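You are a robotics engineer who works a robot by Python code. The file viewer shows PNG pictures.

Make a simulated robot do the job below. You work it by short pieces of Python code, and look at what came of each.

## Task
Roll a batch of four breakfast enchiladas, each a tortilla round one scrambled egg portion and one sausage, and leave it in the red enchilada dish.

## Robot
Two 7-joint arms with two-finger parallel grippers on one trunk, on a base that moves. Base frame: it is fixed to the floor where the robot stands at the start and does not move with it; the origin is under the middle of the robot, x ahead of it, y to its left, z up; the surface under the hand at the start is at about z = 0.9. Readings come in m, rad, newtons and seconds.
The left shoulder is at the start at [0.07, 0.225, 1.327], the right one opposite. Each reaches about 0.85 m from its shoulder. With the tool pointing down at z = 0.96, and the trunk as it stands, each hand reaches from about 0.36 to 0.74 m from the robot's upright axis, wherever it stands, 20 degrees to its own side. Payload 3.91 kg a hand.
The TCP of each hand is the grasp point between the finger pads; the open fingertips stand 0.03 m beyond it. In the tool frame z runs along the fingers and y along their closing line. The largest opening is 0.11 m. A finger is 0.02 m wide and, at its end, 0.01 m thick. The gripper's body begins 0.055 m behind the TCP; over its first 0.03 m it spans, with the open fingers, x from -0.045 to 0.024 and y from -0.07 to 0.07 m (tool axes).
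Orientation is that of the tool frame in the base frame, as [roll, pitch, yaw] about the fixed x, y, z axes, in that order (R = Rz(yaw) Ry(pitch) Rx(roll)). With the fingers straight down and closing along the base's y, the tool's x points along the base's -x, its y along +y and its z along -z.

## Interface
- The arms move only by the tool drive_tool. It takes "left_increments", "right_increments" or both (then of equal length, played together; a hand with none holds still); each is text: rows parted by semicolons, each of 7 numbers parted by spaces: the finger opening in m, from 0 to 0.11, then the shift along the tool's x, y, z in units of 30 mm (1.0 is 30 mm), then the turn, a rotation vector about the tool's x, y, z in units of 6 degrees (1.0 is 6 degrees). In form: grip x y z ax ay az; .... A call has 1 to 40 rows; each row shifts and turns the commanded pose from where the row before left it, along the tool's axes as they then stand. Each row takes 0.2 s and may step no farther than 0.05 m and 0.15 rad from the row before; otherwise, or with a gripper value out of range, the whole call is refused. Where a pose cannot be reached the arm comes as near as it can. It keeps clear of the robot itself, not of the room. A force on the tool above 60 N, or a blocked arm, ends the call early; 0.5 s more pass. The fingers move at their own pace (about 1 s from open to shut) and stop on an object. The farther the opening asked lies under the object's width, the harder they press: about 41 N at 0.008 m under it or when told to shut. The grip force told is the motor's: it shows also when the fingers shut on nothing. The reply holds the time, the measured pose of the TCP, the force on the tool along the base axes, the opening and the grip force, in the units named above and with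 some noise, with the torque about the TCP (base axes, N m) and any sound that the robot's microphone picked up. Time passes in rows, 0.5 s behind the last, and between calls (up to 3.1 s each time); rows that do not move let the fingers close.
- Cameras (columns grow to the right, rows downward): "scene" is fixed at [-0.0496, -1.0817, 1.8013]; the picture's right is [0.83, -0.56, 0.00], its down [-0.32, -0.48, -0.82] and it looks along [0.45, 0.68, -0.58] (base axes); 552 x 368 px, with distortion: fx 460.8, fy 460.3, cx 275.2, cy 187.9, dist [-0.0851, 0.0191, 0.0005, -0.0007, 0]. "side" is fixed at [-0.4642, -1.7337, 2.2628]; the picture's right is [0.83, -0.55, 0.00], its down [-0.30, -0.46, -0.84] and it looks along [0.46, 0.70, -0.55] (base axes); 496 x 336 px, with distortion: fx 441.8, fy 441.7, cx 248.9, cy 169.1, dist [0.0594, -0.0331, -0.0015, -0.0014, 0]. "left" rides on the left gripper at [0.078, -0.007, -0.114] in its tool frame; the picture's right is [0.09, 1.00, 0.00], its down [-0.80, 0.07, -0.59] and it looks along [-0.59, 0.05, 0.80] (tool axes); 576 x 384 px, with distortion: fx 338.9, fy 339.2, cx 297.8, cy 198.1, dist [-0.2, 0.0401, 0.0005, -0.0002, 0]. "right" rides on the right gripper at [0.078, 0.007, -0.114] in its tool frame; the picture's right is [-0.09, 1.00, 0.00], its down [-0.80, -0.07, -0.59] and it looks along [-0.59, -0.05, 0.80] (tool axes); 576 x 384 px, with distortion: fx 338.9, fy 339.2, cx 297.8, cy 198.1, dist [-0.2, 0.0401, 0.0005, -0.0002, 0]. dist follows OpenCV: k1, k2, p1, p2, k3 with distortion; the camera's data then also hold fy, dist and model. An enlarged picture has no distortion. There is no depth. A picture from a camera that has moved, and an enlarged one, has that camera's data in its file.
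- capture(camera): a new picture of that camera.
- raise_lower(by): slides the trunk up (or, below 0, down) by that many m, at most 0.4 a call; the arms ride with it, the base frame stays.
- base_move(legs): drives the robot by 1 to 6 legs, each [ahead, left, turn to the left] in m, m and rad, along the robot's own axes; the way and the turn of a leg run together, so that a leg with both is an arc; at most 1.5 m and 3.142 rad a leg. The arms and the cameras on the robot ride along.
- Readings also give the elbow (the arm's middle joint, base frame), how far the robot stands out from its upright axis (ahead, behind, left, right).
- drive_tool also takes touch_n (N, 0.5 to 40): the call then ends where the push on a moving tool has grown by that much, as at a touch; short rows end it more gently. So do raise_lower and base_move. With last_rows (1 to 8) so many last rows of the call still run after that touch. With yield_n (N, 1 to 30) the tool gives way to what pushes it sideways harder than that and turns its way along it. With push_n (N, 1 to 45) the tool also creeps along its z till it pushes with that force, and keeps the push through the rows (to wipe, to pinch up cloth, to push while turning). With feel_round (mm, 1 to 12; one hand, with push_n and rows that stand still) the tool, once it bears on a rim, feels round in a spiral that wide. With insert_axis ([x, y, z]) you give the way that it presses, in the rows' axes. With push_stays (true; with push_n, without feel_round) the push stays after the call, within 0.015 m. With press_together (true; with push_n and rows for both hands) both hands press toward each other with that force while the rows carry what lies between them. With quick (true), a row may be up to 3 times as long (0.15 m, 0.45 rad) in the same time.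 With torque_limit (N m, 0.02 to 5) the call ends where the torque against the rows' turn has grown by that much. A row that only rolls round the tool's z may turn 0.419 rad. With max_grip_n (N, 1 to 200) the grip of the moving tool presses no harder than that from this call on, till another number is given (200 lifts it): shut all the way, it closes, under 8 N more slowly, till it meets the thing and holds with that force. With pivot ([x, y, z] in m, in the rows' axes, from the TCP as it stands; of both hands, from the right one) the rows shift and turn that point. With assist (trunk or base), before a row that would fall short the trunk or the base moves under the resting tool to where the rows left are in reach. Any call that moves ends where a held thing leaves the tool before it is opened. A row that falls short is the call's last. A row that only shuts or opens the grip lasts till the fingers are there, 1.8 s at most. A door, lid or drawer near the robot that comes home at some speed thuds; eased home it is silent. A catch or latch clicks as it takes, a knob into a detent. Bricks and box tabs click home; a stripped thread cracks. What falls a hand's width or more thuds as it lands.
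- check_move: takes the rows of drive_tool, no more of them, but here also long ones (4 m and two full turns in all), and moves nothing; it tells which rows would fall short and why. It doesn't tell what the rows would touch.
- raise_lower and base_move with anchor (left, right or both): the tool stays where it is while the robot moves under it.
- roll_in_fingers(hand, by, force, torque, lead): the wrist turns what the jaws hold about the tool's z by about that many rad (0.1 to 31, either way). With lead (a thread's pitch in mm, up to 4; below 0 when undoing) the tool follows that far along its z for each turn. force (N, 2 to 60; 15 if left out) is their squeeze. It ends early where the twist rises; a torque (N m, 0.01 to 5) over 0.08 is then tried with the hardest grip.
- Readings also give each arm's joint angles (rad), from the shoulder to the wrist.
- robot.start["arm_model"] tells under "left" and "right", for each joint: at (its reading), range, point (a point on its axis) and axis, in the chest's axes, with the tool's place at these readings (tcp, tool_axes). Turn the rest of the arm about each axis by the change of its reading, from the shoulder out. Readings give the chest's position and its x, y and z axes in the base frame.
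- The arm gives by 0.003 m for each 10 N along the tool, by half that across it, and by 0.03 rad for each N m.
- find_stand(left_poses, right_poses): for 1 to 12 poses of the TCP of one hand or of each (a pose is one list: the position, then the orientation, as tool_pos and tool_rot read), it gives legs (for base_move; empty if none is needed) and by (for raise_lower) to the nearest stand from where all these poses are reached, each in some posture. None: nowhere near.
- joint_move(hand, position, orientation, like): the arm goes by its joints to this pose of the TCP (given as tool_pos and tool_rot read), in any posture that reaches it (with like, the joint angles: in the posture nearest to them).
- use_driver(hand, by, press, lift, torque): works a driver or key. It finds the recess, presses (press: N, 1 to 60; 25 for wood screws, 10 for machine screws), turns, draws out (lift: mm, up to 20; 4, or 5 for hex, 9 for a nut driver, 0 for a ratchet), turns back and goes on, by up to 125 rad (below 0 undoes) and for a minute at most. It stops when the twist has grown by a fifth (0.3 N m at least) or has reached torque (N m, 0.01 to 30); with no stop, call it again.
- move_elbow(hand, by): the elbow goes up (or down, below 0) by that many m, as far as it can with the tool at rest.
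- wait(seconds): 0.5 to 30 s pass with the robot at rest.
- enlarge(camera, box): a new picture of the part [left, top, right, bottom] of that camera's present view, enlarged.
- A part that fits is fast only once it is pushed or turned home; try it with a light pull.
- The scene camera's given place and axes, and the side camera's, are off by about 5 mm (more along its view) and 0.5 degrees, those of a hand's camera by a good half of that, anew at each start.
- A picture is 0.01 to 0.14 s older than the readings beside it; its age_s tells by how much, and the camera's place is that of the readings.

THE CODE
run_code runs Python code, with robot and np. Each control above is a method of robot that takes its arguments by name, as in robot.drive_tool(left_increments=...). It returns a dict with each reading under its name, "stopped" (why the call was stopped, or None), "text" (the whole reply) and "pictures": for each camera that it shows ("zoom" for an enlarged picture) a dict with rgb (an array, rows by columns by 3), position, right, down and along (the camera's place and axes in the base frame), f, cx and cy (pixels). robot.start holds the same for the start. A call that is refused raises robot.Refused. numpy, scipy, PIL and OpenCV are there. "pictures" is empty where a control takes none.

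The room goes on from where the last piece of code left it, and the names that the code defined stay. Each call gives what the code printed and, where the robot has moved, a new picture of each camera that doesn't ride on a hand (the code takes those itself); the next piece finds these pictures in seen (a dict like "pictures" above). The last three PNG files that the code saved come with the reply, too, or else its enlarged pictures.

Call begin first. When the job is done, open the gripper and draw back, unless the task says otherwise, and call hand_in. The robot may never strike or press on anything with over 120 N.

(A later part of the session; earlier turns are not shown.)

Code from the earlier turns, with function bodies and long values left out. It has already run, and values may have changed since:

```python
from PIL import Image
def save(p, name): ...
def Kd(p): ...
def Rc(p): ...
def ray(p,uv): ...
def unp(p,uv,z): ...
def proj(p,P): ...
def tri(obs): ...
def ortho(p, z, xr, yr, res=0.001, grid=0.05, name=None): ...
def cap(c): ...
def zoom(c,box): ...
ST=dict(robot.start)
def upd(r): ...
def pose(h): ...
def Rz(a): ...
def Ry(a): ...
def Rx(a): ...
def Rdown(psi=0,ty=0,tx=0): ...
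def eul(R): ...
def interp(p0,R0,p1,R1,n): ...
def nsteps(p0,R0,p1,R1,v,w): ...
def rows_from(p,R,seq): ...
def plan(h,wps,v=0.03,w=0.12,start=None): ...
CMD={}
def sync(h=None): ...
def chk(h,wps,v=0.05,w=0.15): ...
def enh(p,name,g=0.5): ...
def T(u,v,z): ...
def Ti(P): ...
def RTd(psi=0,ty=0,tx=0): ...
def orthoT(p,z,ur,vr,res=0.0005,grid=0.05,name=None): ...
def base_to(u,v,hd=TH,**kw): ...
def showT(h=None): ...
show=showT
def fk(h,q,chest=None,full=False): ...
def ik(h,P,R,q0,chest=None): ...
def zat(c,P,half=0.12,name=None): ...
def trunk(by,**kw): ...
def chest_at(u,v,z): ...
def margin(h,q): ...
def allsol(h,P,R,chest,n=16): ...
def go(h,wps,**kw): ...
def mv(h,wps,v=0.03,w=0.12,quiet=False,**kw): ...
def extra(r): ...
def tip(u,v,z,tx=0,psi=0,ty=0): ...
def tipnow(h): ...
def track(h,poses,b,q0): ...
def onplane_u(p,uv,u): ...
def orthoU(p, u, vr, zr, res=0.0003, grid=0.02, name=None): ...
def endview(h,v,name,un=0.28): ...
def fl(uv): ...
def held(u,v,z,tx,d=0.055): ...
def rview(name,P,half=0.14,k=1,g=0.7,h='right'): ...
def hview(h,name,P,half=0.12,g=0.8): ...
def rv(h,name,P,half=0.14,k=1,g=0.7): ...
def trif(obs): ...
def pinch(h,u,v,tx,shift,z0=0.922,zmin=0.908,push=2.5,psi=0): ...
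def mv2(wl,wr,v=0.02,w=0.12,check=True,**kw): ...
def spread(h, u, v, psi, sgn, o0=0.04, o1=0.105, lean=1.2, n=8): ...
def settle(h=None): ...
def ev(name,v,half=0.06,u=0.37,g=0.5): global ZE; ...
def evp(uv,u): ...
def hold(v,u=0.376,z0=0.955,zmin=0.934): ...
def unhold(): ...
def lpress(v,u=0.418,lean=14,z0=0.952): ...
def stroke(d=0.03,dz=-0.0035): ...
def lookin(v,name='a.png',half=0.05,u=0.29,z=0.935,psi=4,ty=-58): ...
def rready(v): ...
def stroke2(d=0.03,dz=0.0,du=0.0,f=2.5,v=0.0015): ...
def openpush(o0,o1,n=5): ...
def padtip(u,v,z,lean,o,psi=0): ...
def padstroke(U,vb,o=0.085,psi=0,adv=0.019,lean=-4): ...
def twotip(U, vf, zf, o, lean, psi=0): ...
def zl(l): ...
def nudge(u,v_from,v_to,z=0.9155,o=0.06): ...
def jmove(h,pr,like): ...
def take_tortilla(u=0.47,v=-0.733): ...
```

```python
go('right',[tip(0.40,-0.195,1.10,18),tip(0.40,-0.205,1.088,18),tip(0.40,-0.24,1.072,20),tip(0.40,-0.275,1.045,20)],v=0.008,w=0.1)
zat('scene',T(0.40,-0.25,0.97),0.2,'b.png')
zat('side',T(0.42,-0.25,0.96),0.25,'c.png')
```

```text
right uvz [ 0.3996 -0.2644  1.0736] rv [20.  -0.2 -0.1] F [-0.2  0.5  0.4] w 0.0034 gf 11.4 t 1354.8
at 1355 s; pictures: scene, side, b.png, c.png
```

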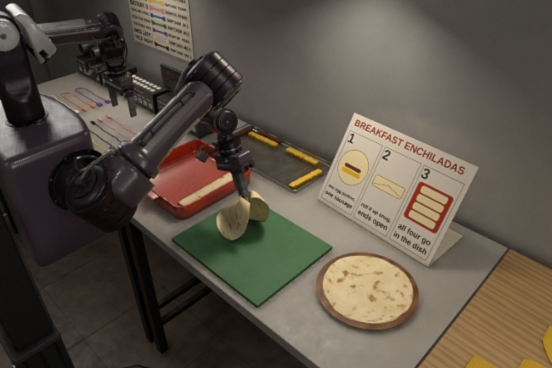

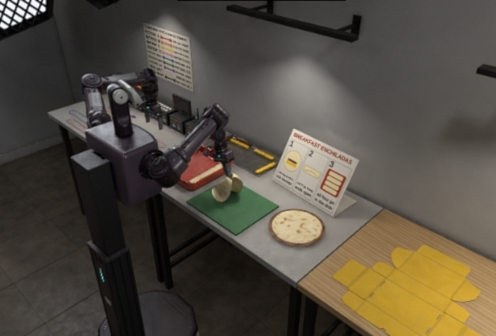

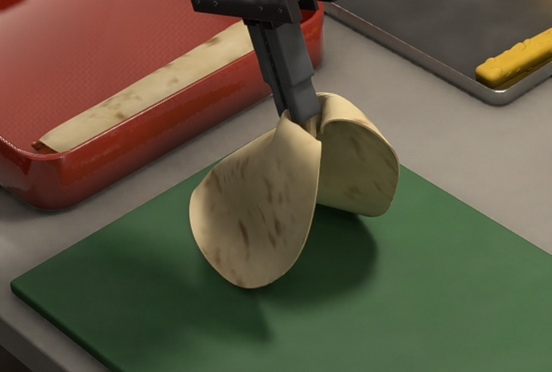

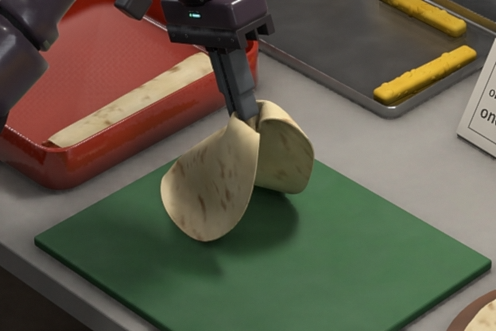

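```python
p=cap('right'); Image.fromarray(p['rgb'][::-1,::-1].copy()).save('a.png')
go('right',[tip(0.40,-0.30,1.025,20)],v=0.006,w=0.1)
zat('scene',T(0.40,-0.27,0.96),0.18,'b.png')
p=cap('right'); Image.fromarray(p['rgb'][::-1,::-1].copy()).save('c.png')
```

```text
right uvz [ 0.3999 -0.2899  1.0527] rv [20.  -0.2 -0.1] F [-0.6 -0.1 -0.5] w 0.0034 gf 11.8 t 1357.1
at 1357 s; pictures: scene, side, a.png, b.png, c.png
```

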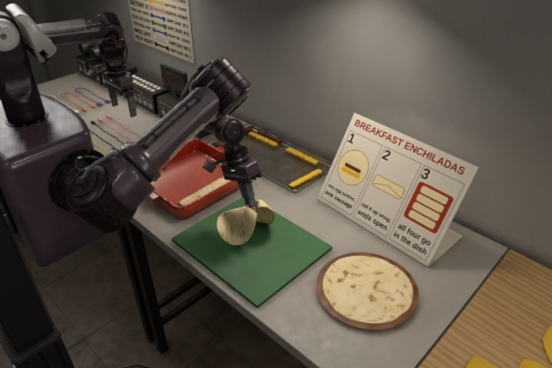

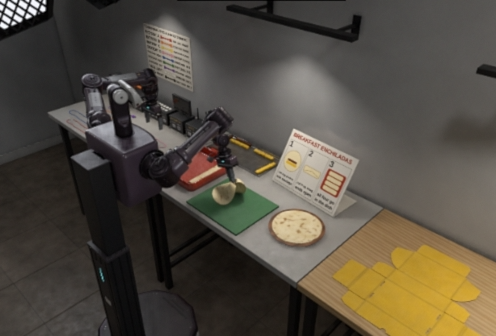

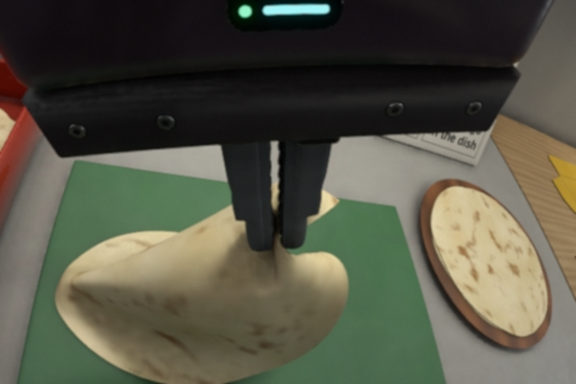

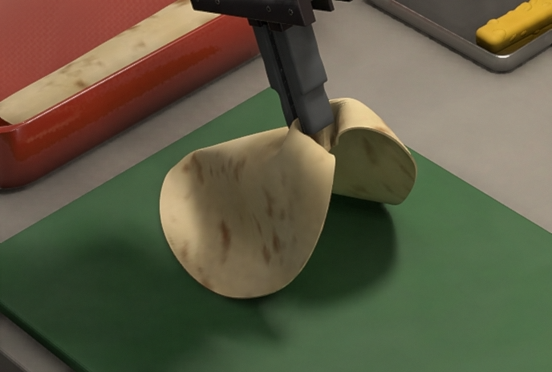

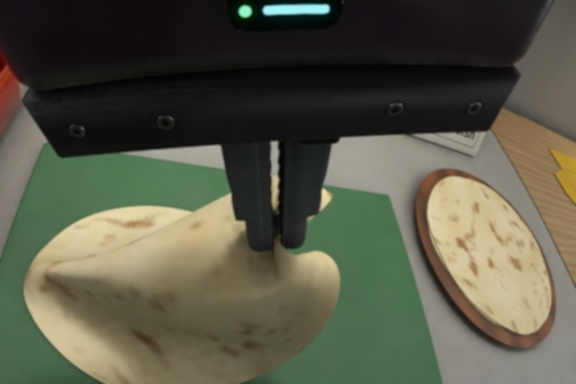

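```python
go('right',[tip(0.40,-0.33,0.99,15),tip(0.40,-0.352,0.96,8)],v=0.006,w=0.1)
zat('scene',T(0.40,-0.29,0.94),0.18,'a.png')
go('right',[tip(0.40,-0.366,0.935,2),tip(0.40,-0.372,0.92,0)],v=0.006,w=0.1)
zat('scene',T(0.40,-0.29,0.94),0.18,'b.png')
p=cap('right'); Image.fromarray(p['rgb'][::-1,::-1].copy()).save('c.png')
```

```text
right uvz [ 0.3998 -0.3481  0.9901] rv [8.2 0.1 0.2] F [-0.5 -0.2  0. ] w 0.0034 gf 11.3 t 1360.7
right uvz [ 0.4003 -0.3728  0.9489] rv [-0.  0. -0.] F [ 0.2 -0.2 -0.4] w 0.0034 gf 11.5 t 1363.6
at 1364 s; pictures: scene, side, a.png, b.png, c.png
```

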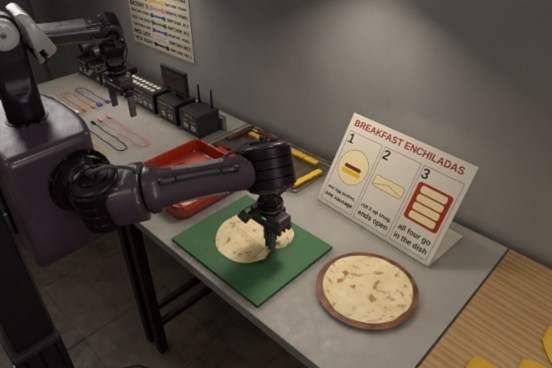

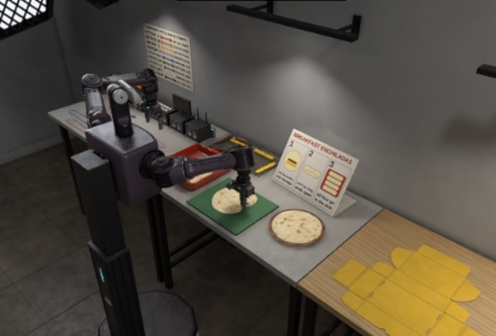

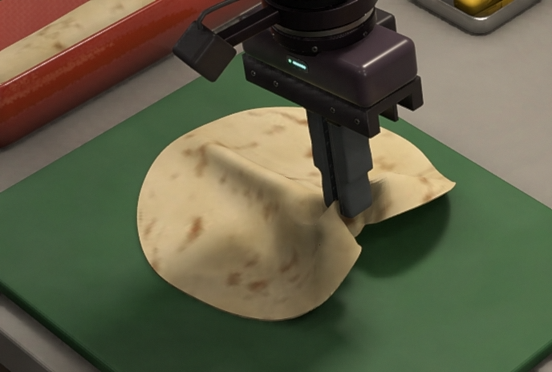

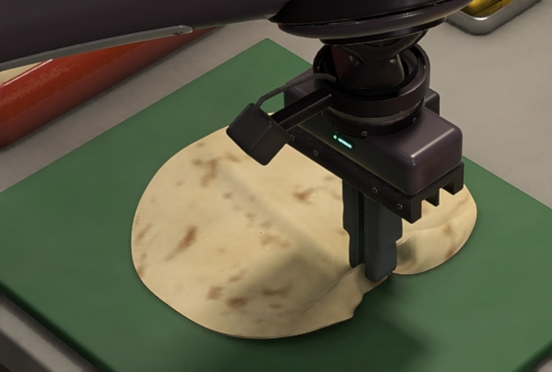

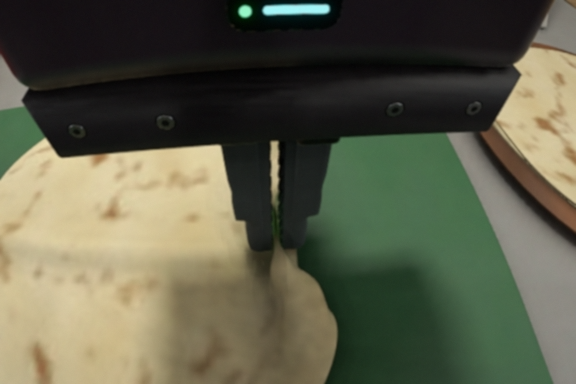

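```python
go('right',[tip(0.40,-0.368,0.945,-20)],v=0.006,w=0.1)
zat('scene',T(0.40,-0.37,0.93),0.08,'a.png')
zat('side',T(0.40,-0.37,0.93),0.1,'b.png')
hview('right','c.png',T(0.39,-0.37,0.93),0.07)
```

```text
right uvz [ 0.4015 -0.3795  0.9724] rv [-20.1  -0.    0. ] F [-0.  -0.5  0.6] w 0.0034 gf 11.5 t 1364.9
at 1365 s; pictures: scene, side, a.png, b.png, c.png
```

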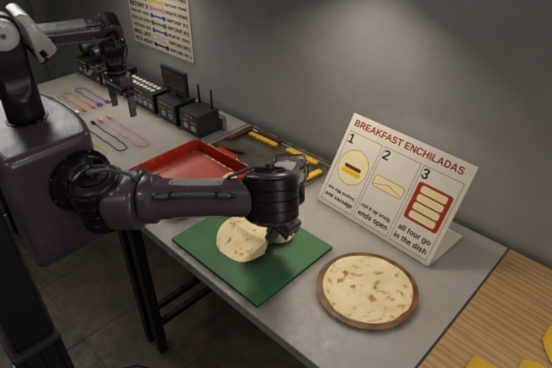

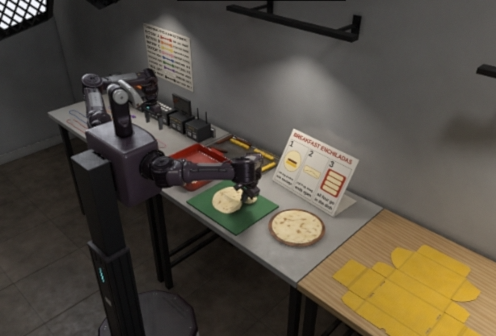

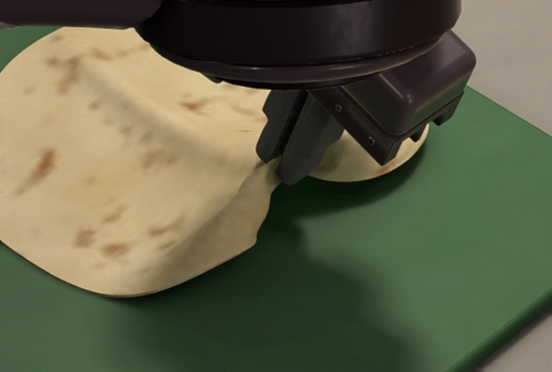

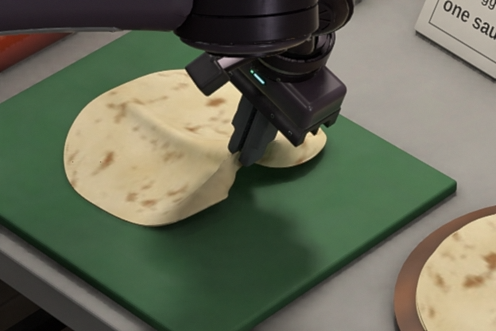

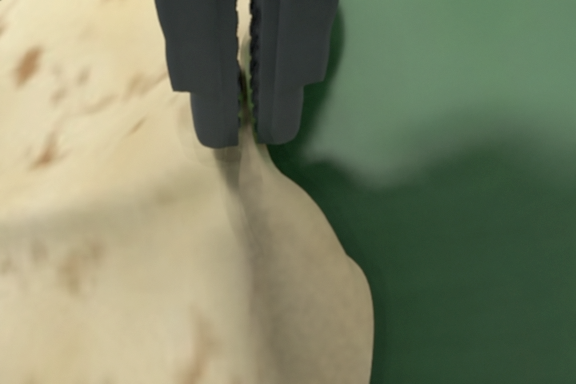

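```python
go('right',[tip(0.40,-0.378,0.94,30),tip(0.40,-0.376,0.926,30)],v=0.006,w=0.12)
mv('right',[(None,None,0.025,1),(None,None,0.025,2),tip(0.40,-0.366,0.95,25)],v=0.01,max_grip_n=200,quiet=True)
go('right',[tip(0.36,-0.31,1.07,0)+(0.11,)],v=0.04,quiet=True)
p=cap('right'); orthoT(p,0.914,(0.25,0.55),(-0.45,-0.14),0.0004,0.02,'a.png')
zat('scene',T(0.40,-0.32,0.92),0.15,'b.png')
```

```text
right uvz [ 0.4018 -0.362   0.9514] rv [30.1 -0.1 -0. ] F [ 0.1  0.3 -0.5] w 0.0034 gf 11.1 t 1367.8
at 1372 s; pictures: scene, side, a.png, b.png
```

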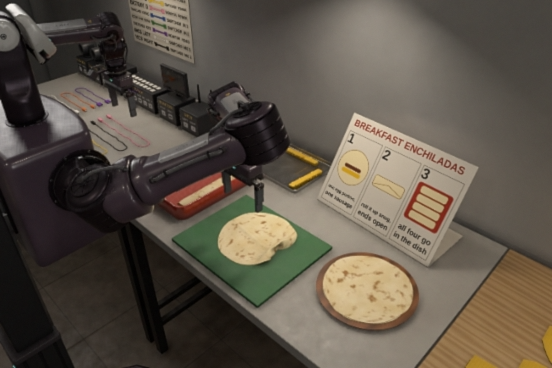

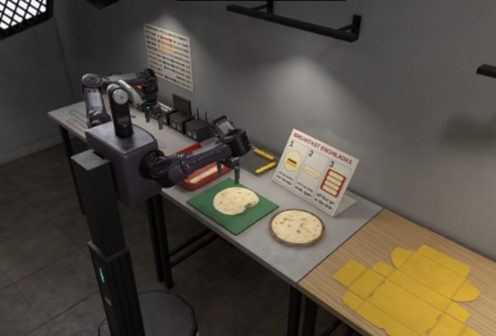

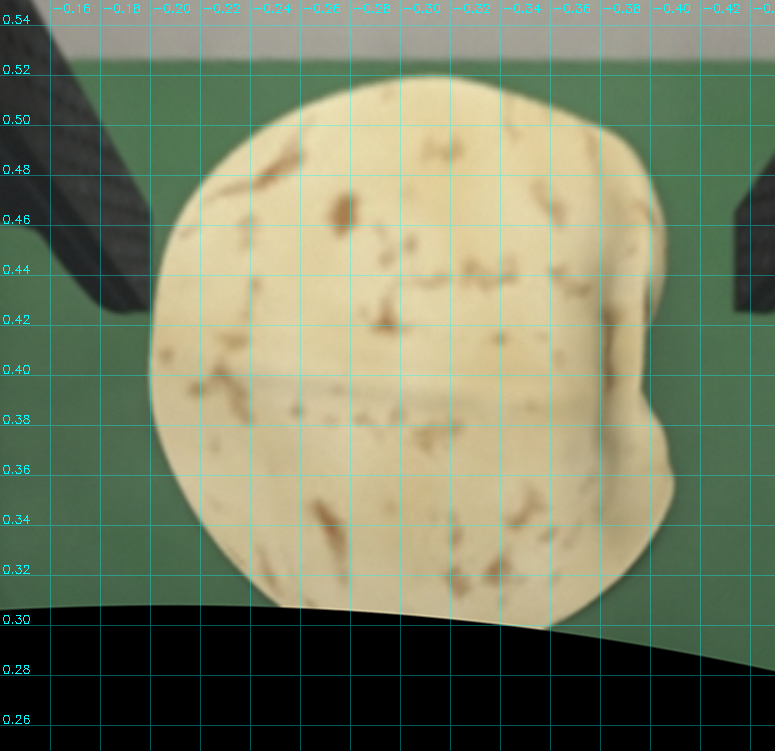

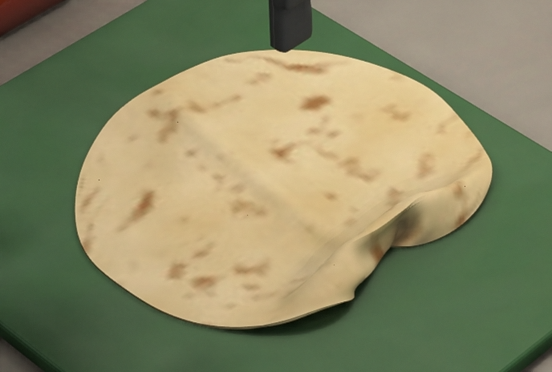

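```python
go('right',[tip(0.408,-0.398,0.97,-8)+(0.0,),(None,None,0.0,1),tip(0.408,-0.398,0.942,-8)],v=0.025,quiet=True,max_grip_n=200)
settle('right')
mv('right',[tip(0.408,-0.397,0.934,-8),tip(0.408,-0.383,0.921,-4)],v=0.003,quiet=True)
zat('side',T(0.40,-0.38,0.92),0.09,'a.png')
mv('right',[tip(0.408,-0.379,0.911,-2)],v=0.002,touch_n=3)
print(tipnow('right'))
hview('right','b.png',T(0.39,-0.38,0.92),0.07)
zat('side',T(0.40,-0.38,0.92),0.09,'c.png')
```

```text
offset right [-0.0001 -0.0013  0.0004]
  >> stopped in row 5 (right hand): the force on the tool changed by as much as was asked; the commanded pose now lies on the row's line, as far along as the tool got
right uvz [ 0.4085 -0.3817  0.947 ] rv [-3.2  0.  -0.2] F [-0.4 -1.4  0.7] w 0.0 gf 31.8 t 1379.0
[ 0.4085 -0.38    0.917 ]
at 1379 s; pictures: scene, side, a.png, b.png, c.png
```

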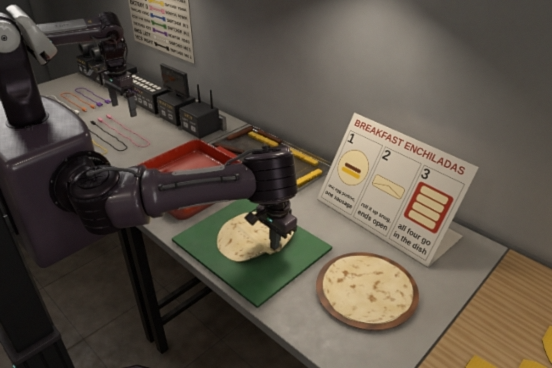

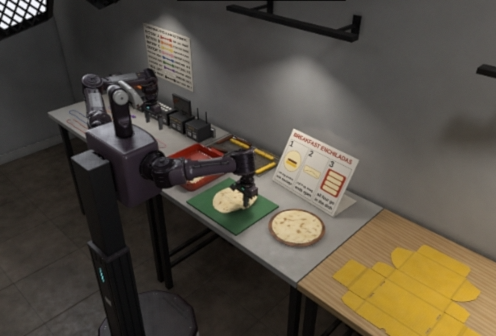

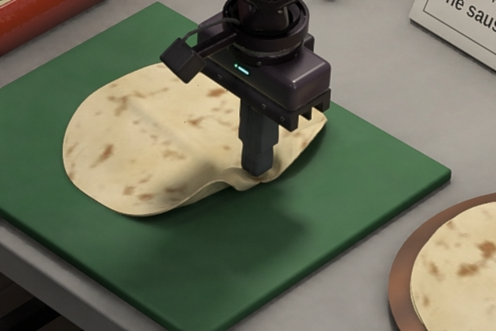

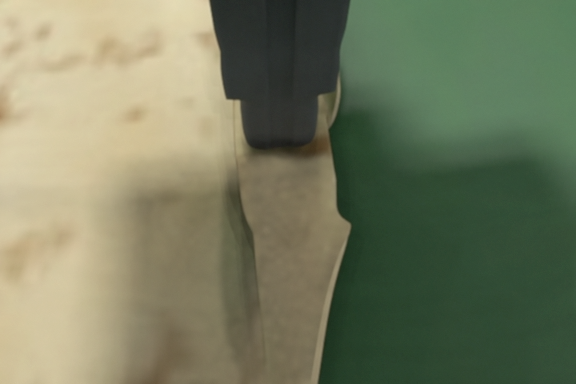

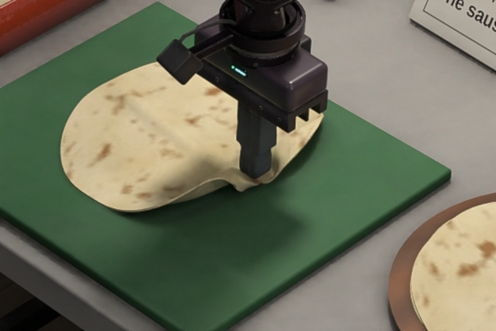

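```python
mv('right',[tip(0.408,-0.381,0.94,0)],v=0.008,quiet=True)
mv('right',[tip(0.408,-0.372,0.94,0)+(0.024,),(None,None,0.024,2)],v=0.008,quiet=True,max_grip_n=200)
hview('right','a.png',T(0.40,-0.38,0.92),0.07)
settle('right')
mv('right',[tip(0.408,-0.372,0.925,0)],v=0.005,quiet=True)
mv('right',[tip(0.408,-0.372,0.909,0)],v=0.002,touch_n=3,quiet=True)
mv('right',[(None,None,0.024,3)],push_n=5); print(tipnow('right'),ST['right_wrist_torque'])
mv('right',[(None,None,0.064,8),(None,None,0.064,2)],push_n=5); print(tipnow('right'),ST['right_wrist_torque'])
hview('right','b.png',T(0.39,-0.38,0.92),0.07)
zat('side',T(0.40,-0.38,0.92),0.09,'c.png')
```

```text
offset right [ 0.0016  0.0005 -0.0004]
  >> stopped in row 7 (right hand): the force on the tool changed by as much as was asked; the commanded pose now lies on the row's line, as far along as the tool got
right uvz [ 0.4085 -0.3725  0.9461] rv [-0.   0.1 -0.2] F [-0.8  0.4  6.8] w 0.0242 gf 0.0 t 1385.3
[ 0.4084 -0.3725  0.9161] [-0.12, 0.02, -0.04]
right uvz [ 0.4081 -0.371   0.9456] rv [-0.1 -0.1 -0.3] F [-0.4  2.1  5. ] w 0.0633 gf 0.0 t 1389.9
[ 0.4082 -0.3709  0.9156] [-0.18, -0.07, -0.02]
at 1390 s; pictures: scene, side, a.png, b.png, c.png
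```

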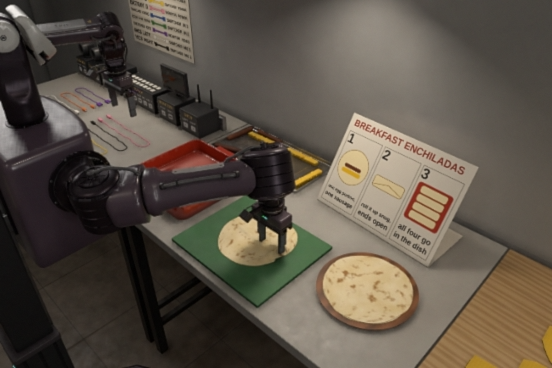

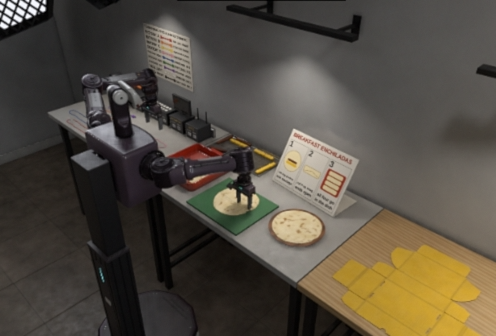

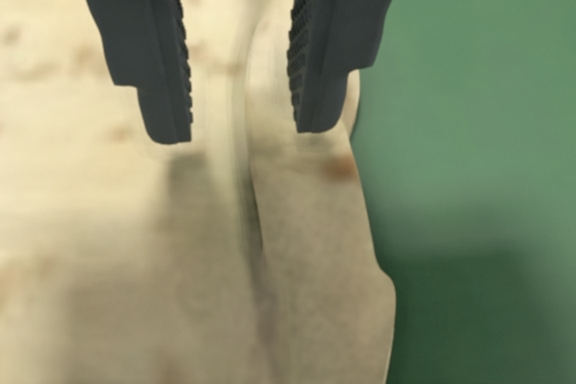

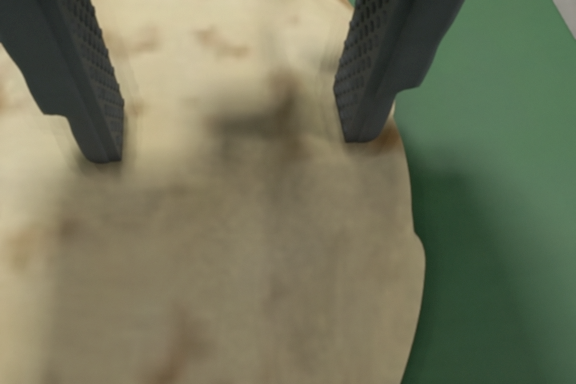

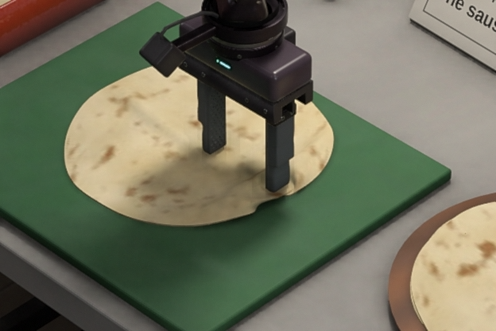

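```python
mv('right',[tip(0.408,-0.371,0.95,0)],v=0.01,quiet=True)
go('right',[tip(0.36,-0.32,1.07,0)+(0.11,)],v=0.04,quiet=True)
p=cap('right'); orthoT(p,0.914,(0.25,0.55),(-0.45,-0.14),0.0004,0.02,'a.png')
zat('scene',T(0.40,-0.39,0.92),0.09,'b.png')
```

```text
at 1393 s; pictures: scene, side, a.png, b.png
```

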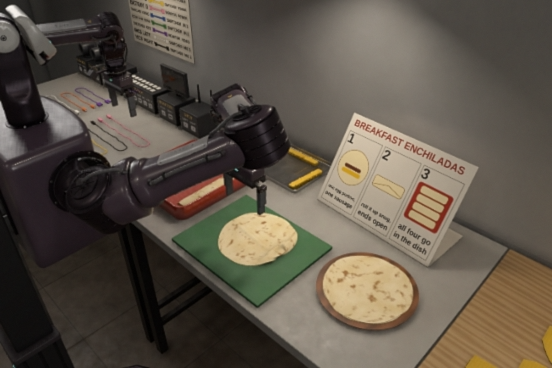

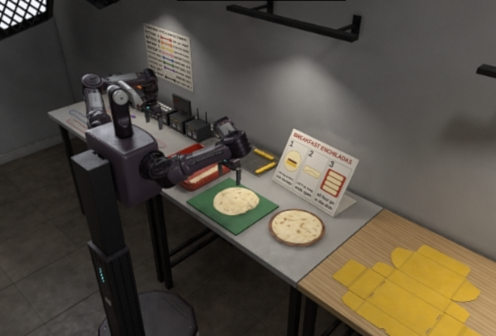

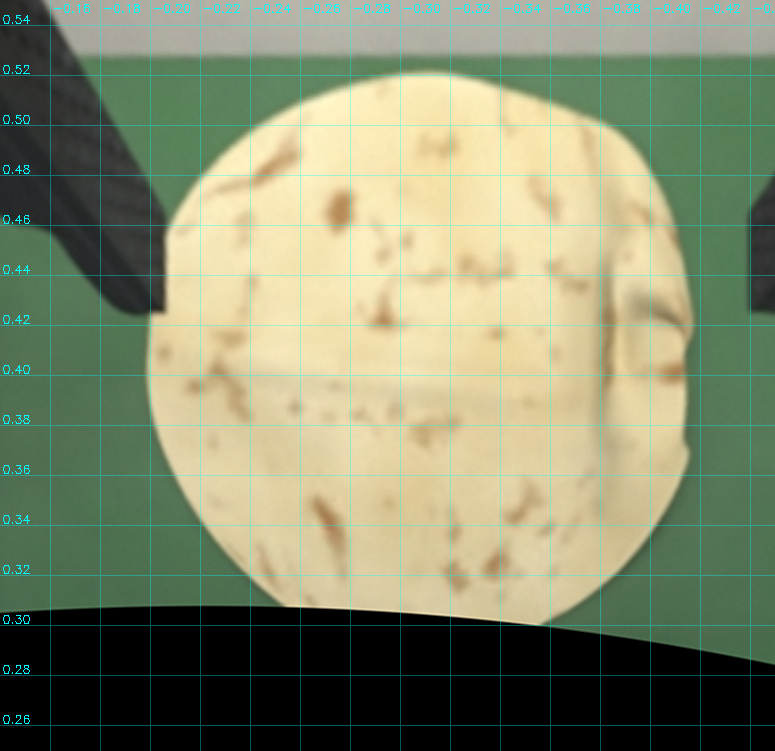

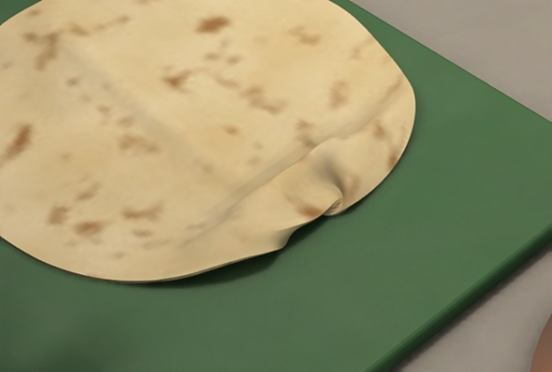

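```python
go('right',[tip(0.27,-0.45,1.12,0)],v=0.05,quiet=True)
print(tipnow('left'))
go('left',[tip(0.40,0.08,1.12,0)],v=0.05,quiet=True)
base_to(0.07,-0.25)
go('left',[tip(0.70,-0.12,1.10,0)],v=0.04)
p=cap('left'); orthoT(p,0.915,(0.62,0.90),(-0.32,0.06),0.0005,0.02,'a.png')
print(ST['left_joint angles'])
```

```text
[0.3767 0.2974 1.1209]
base [ 0.0679 -0.2504  0.    ] 12.261296815799616
left uvz [ 0.7014 -0.1218  1.1314] rv [0.  0.2 0.2] F [-0.5 -0.4  0.3] w 0.1099 gf 0.0 t 1400.8
[1.99, 0.112, -2.255, 0.941, -1.302, 0.703, 2.344]
at 1401 s; pictures: scene, side, a.png
```

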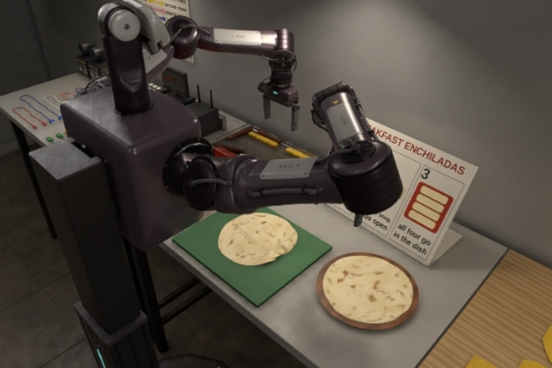

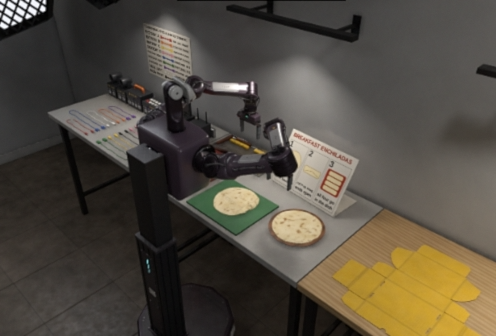

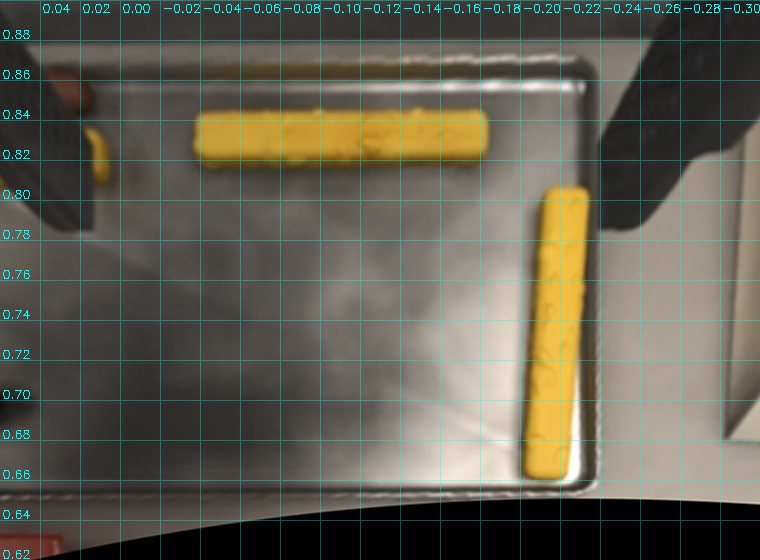

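```python
ps=-4.4; ue=0.732
go('left',[tip(ue,-0.2095,0.99,0,ps)+(0.05,),(None,None,0.05,1),tip(ue,-0.2095,0.94,0,ps)],v=0.03,quiet=True,max_grip_n=200)
settle('left')
mv('left',[tip(ue,-0.2095,0.9178,0,ps)],v=0.005,touch_n=3)
mv('left',[tip(ue+0.0015,-0.187,0.9178,0,ps)],v=0.005,touch_n=5)
p=cap('left'); orthoT(p,0.922,(0.64,0.84),(-0.27,-0.13),0.0004,0.02,'a.png')
```

```text
NOT MOVED: left hand would fall short: row 3, 5 (row 3: joint 3 at its end (1 is at the shoulder); short by 0.012 m and 0.017 rad; another posture of the arm reaches the last pose; with assist the robot looks for a place from which the rows are in reach)
Traceback (most recent call last):
  File "code232", line 2, in <module>
    go('left',[tip(ue,-0.2095,0.99,0,ps)+(0.05,),(None,None,0.05,1),tip(ue,-0.2095,0.94,0,ps)],v=0.03,quiet=True,max_grip_n=200)
    ~~^^^^^^^^^^^^^^^^^^^^^^^^^^^^^^^^^^^^^^^^^^^^^^^^^^^^^^^^^^^^^^^^^^^^^^^^^^^^^^^^^^^^^^^^^^^^^^^^^^^^^^^^^^^^^^^^^^^^^^^^^^
  File "code21", line 6, in go
    print('NOT MOVED:',r['text']); raise RuntimeError('unreachable')
                                   ^^^^^^^^^^^^^^^^^^^^^^^^^^^^^^^^^
RuntimeError: unreachable
at 1401 s; pictures: scene, side
```

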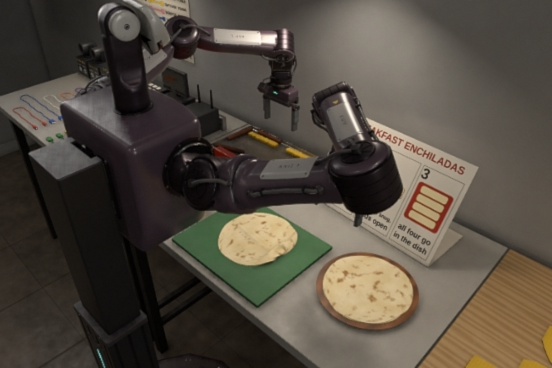

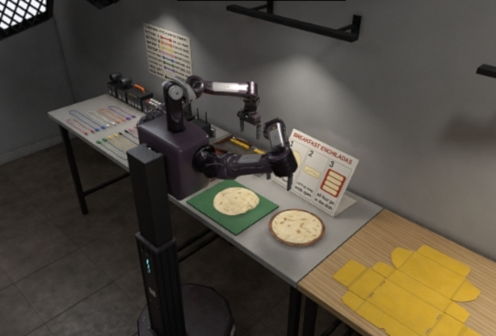

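```python
go('left',[tip(0.66,-0.08,1.08,0)],v=0.04,quiet=True)
base_to(0.11,-0.32)
go('left',[tip(ue,-0.2095,0.99,0,ps)+(0.05,),(None,None,0.05,1),tip(ue,-0.2095,0.94,0,ps)],v=0.03,quiet=True,max_grip_n=200)
settle('left')
mv('left',[tip(ue,-0.2095,0.9178,0,ps)],v=0.005,touch_n=3)
mv('left',[tip(ue+0.0015,-0.187,0.9178,0,ps)],v=0.005,touch_n=5)
p=cap('left'); orthoT(p,0.922,(0.64,0.84),(-0.27,-0.13),0.0004,0.02,'a.png')
```

```text
base [ 0.114  -0.3202  0.    ] 12.490479933851946
offset left [-0.0001  0.0004  0.0024]
left uvz [ 0.7323 -0.2126  0.9452] rv [-0.1 -0.1  4.5] F [-0.3 -0.3  0.2] w 0.05 gf 0.1 t 1409.2
left uvz [ 0.7331 -0.1899  0.9458] rv [-0.1 -0.1  4.5] F [0.1 0.6 0.5] w 0.05 gf 0.3 t 1410.7
at 1411 s; pictures: scene, side, a.png
```

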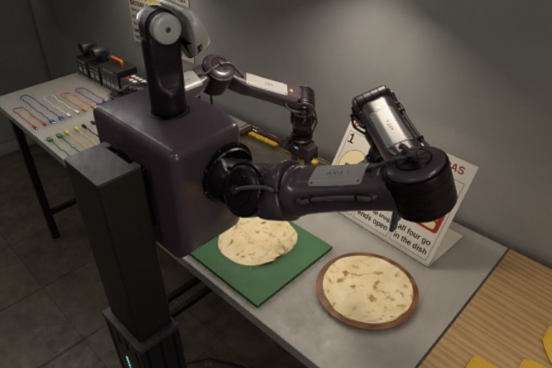

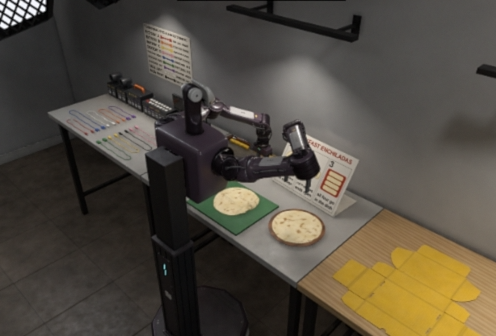

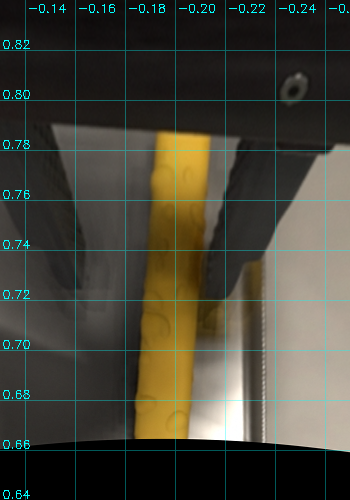

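```python
settle('left')
mv('left',[tip(0.733,-0.1985,0.9175,0,ps)+(0.034,),(None,None,0.034,2)],v=0.004,quiet=True)
mv('left',[tip(0.733,-0.1985,0.907,0,ps)],v=0.003,touch_n=3)
mv('left',[(None,None,0.01,1),(None,None,0.01,2)],max_grip_n=6)
print(tipnow('left'))
mv('left',[tip(0.733,-0.195,0.96,0,ps)],v=0.015)
hview('left','a.png',T(0.72,-0.195,0.96),0.09)
go('left',[tip(0.70,-0.17,1.03,0,0),tip(0.62,-0.17,1.04,0,0)],v=0.025)
base_to(-0.12,-0.47)
show()
```

```text
offset left [ 0.     -0.0025 -0.0018]
left uvz [ 0.7347 -0.1986  0.9356] rv [-0.2  0.   4.4] F [ 0.7 -0.2  0.6] w 0.0337 gf 0.1 t 1413.5
left uvz [ 0.7348 -0.1982  0.936 ] rv [-0.1 -0.1  4.5] F [ 0.1 -0.4 -0.1] w 0.0268 gf 4.7 t 1416.2
[ 0.7349 -0.1982  0.906 ]
left uvz [ 0.7326 -0.1937  0.9915] rv [-0.1 -0.1  4.5] F [-0.6  0.5 -0.6] w 0.0268 gf 4.9 t 1417.5
left uvz [ 0.6212 -0.17    1.0703] rv [ 0.  -0.1 -0. ] F [-0.5  0.1 -0.6] w 0.0268 gf 5.3 t 1419.6
base [-0.1196 -0.4702  0.    ] 12.08940947726037
left uvz [ 0.3865 -0.319   1.071 ] rv [ 0.  -0.1  0.1] F [-0.   0.3 -0.8] w 0.0268 gf 4.9 t 1422.7
right uvz [ 0.2491 -0.7743  1.1471] rv [-0.4 -0.2 -0.2] F [-0.2  0.4 -0.4] w 0.1099 gf 0.0 t 1422.7
at 1423 s; pictures: scene, side, a.png
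```

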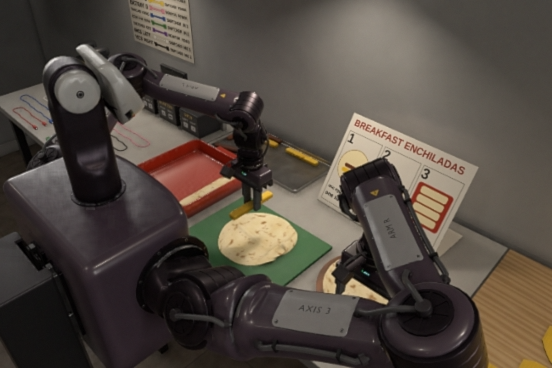

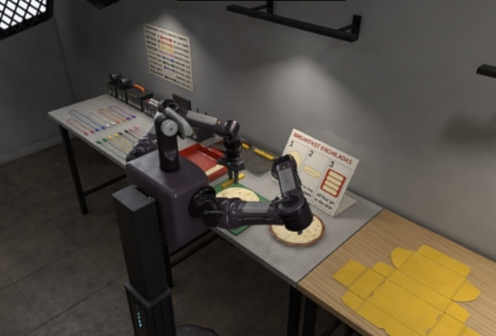

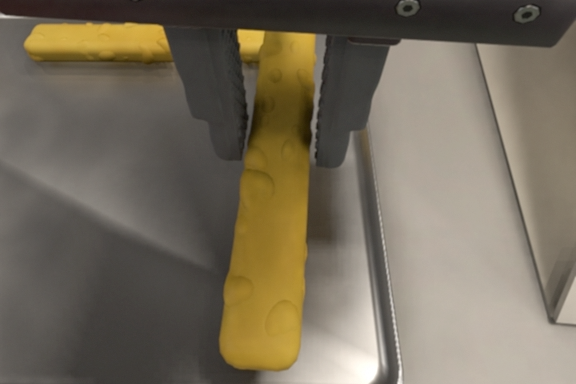

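```python
def place(u,v,zt,o,psi=0):
    go('left',[tip(u,v,0.96,0,psi),tip(u,v,zt+0.012,0,psi)],v=0.02,quiet=True)
    settle('left')
    mv('left',[tip(u,v,zt+0.006,0,psi)],v=0.005,quiet=True)
    mv('left',[tip(u,v,zt-0.003,0,psi)],v=0.002,touch_n=1.5); print(tipnow('left'))
    mv('left',[(None,None,o,1),(None,None,o,2),tip(u,v,0.96,0,psi)],v=0.012,max_grip_n=200,quiet=True)
place(0.403,-0.349,0.9162,0.036)
go('left',[tip(0.36,-0.31,1.07,0)+(0.11,)],v=0.04,quiet=True)
p=cap('left'); orthoT(p,0.92,(0.25,0.55),(-0.45,-0.14),0.0004,0.02,'a.png')
go('left',[tip(0.40,-0.15,1.10,0)],v=0.05,quiet=True)
base_to(0.10,-0.12)
go('left',[tip(0.72,0.10,1.10,0)],v=0.04)
p=cap('left'); orthoT(p,0.913,(0.62,0.90),(-0.08,0.24),0.0005,0.02,'b.png')
```

```text
offset left [-0.0006  0.0005  0.0002]
  >> stopped in row 5 (left hand): the force on the tool changed by as much as was asked; the commanded pose now lies on the row's line, as far along as the tool got
left uvz [ 0.4021 -0.3486  0.9474] rv [ 0.  -0.1  0.1] F [ 0.5  0.1 -0.6] w 0.0268 gf 4.9 t 1427.1
[ 0.4021 -0.3486  0.9174]
base [ 0.1013 -0.1174  0.    ] 12.204001036286535
left uvz [0.72   0.098  1.1286] rv [0.1 0.1 0.2] F [ 0.3 -0.5  0.7] w 0.1101 gf 0.1 t 1438.0
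at 1438 s; pictures: scene, side, a.png, b.png
```

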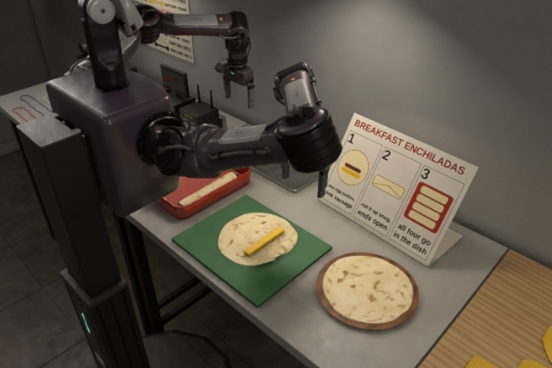

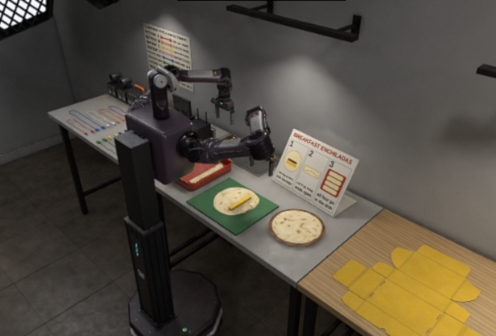

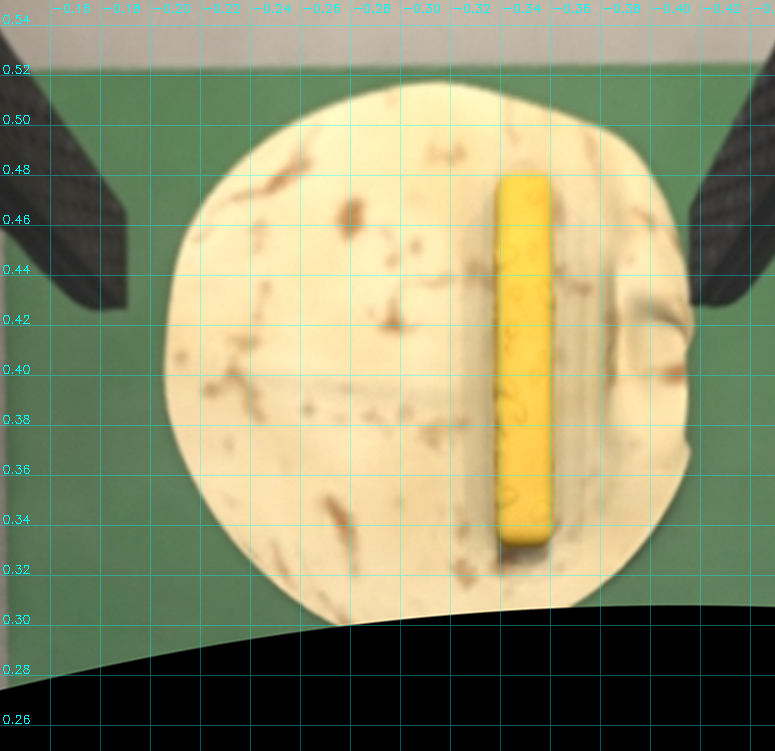

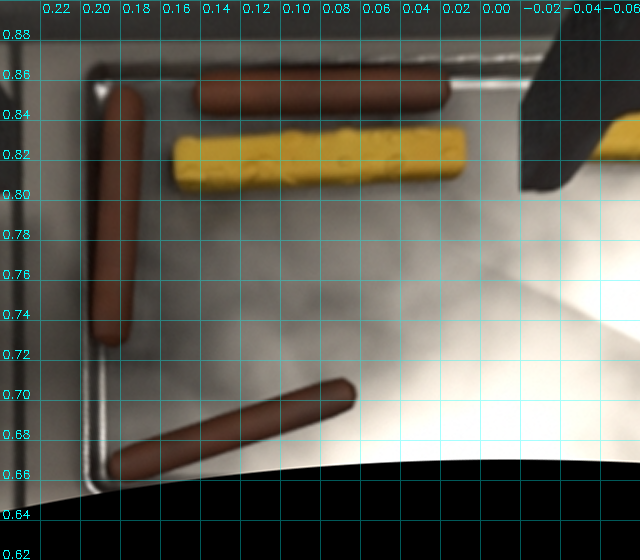

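```python
def pick(u,v,psi,o,zt=0.907,f=6):
    go('left',[tip(u,v,0.99,0,psi)+(o,),(None,None,o,1),tip(u,v,0.94,0,psi)],v=0.03,w=0.15,quiet=True,max_grip_n=200)
    settle('left')
    mv('left',[tip(u,v,0.928,0,psi)],v=0.006,quiet=True)
    mv('left',[tip(u,v,zt,0,psi)],v=0.003,touch_n=2.5); print(tipnow('left'))
def grab(f=6):
    mv('left',[(None,None,0.008,1),(None,None,0.008,2)],max_grip_n=f); t=tipnow('left'); print(t)
    P,R=CMD['left']; mv('left',[(P+np.array([0,0,0.06]),R)],v=0.015)
pick(0.686,0.125,-72.8,0.03)
hview('left','a.png',T(0.685,0.125,0.912),0.08)
grab()
hview('left','b.png',T(0.685,0.135,0.97),0.10)
```

```text
offset left [ 0.0002  0.001  -0.0008]
left uvz [0.6866 0.1245 0.9362] rv [-0.   0.1 73. ] F [ 0.1  0.2 -0.4] w 0.0296 gf 0.0 t 1443.8
[0.6865 0.1245 0.9062]
left uvz [0.6866 0.1255 0.9355] rv [-0.  -0.1 72.9] F [-0.3  0.8  2.6] w 0.0186 gf 9.4 t 1446.2
[0.6866 0.1255 0.9055]
left uvz [0.6867 0.1239 0.9966] rv [-0.  -0.1 72.9] F [ 0.2  0.5 -0.8] w 0.0186 gf 8.9 t 1447.6
at 1448 s; pictures: scene, side, a.png, b.png
```

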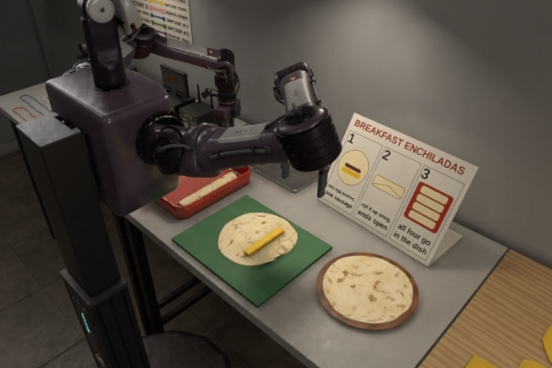

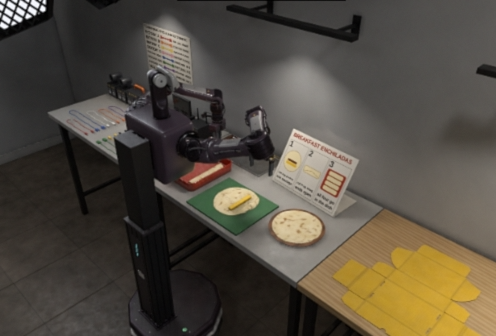

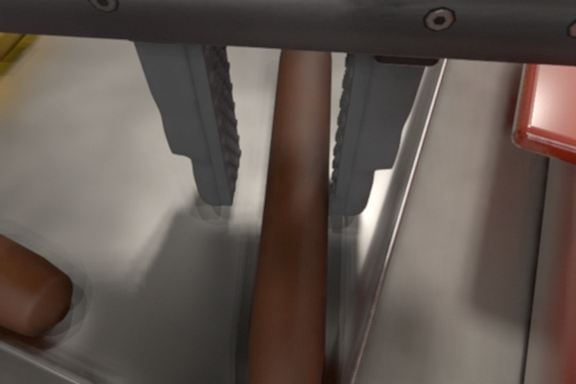

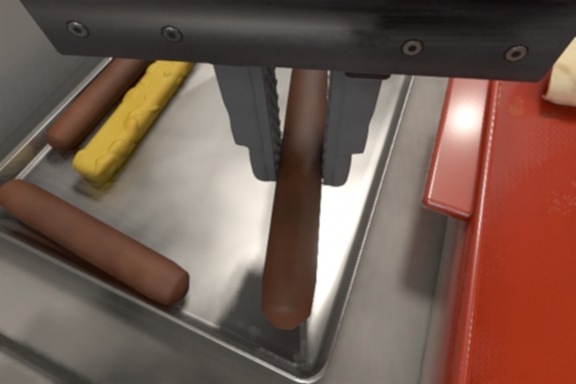

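```python
go('left',[tip(0.66,0.08,1.05,0,-50),tip(0.62,0.02,1.05,0,0)],v=0.03,w=0.15,quiet=True)
base_to(-0.14,-0.49)
place(0.405,-0.310,0.915,0.025)
def squeeze(u,vc,o=0.085):
    go('left',[tip(u,vc,0.96,0)+(o,),(None,None,o,1),tip(u,vc,0.94,0)],v=0.02,quiet=True,max_grip_n=200)
    settle('left')
    mv('left',[tip(u,vc,0.9195,0)],v=0.005,quiet=True,touch_n=3)
    mv('left',[(None,None,0.07,2),(None,None,0.047,6),(None,None,0.047,2)])
    mv('left',[(None,None,0.058,1),(None,None,0.058,2),tip(u,vc,0.96,0)],v=0.012,max_grip_n=200,quiet=True)
p=cap('left'); orthoT(p,0.922,(0.32,0.50),(-0.40,-0.26),0.0004,0.02,'a.png')
squeeze(0.405,-0.3385)
go('left',[tip(0.36,-0.33,1.07,0)+(0.11,)],v=0.04,quiet=True)
p=cap('left'); orthoT(p,0.918,(0.25,0.55),(-0.45,-0.14),0.0004,0.02,'b.png')
```

```text
base [-0.1433 -0.4886  0.    ] 12.146705256773451
offset left [-0.0001 -0.0006 -0.0006]
  >> stopped in row 5 (left hand): the force on the tool changed by as much as was asked; the commanded pose now lies on the row's line, as far along as the tool got
left uvz [ 0.4056 -0.3106  0.9459] rv [-0.1  0.2 -0.2] F [0.1 0.8 0. ] w 0.0186 gf 9.2 t 1458.6
[ 0.4055 -0.3106  0.9159]
offset left [ 0.0012 -0.0011  0.0005]
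left uvz [ 0.4054 -0.3402  0.9498] rv [-0.1 -0.3 -0.2] F [ 0.   0.2 -0.4] w 0.047 gf 0.2 t 1467.2
at 1471 s; pictures: scene, side, a.png, b.png
```

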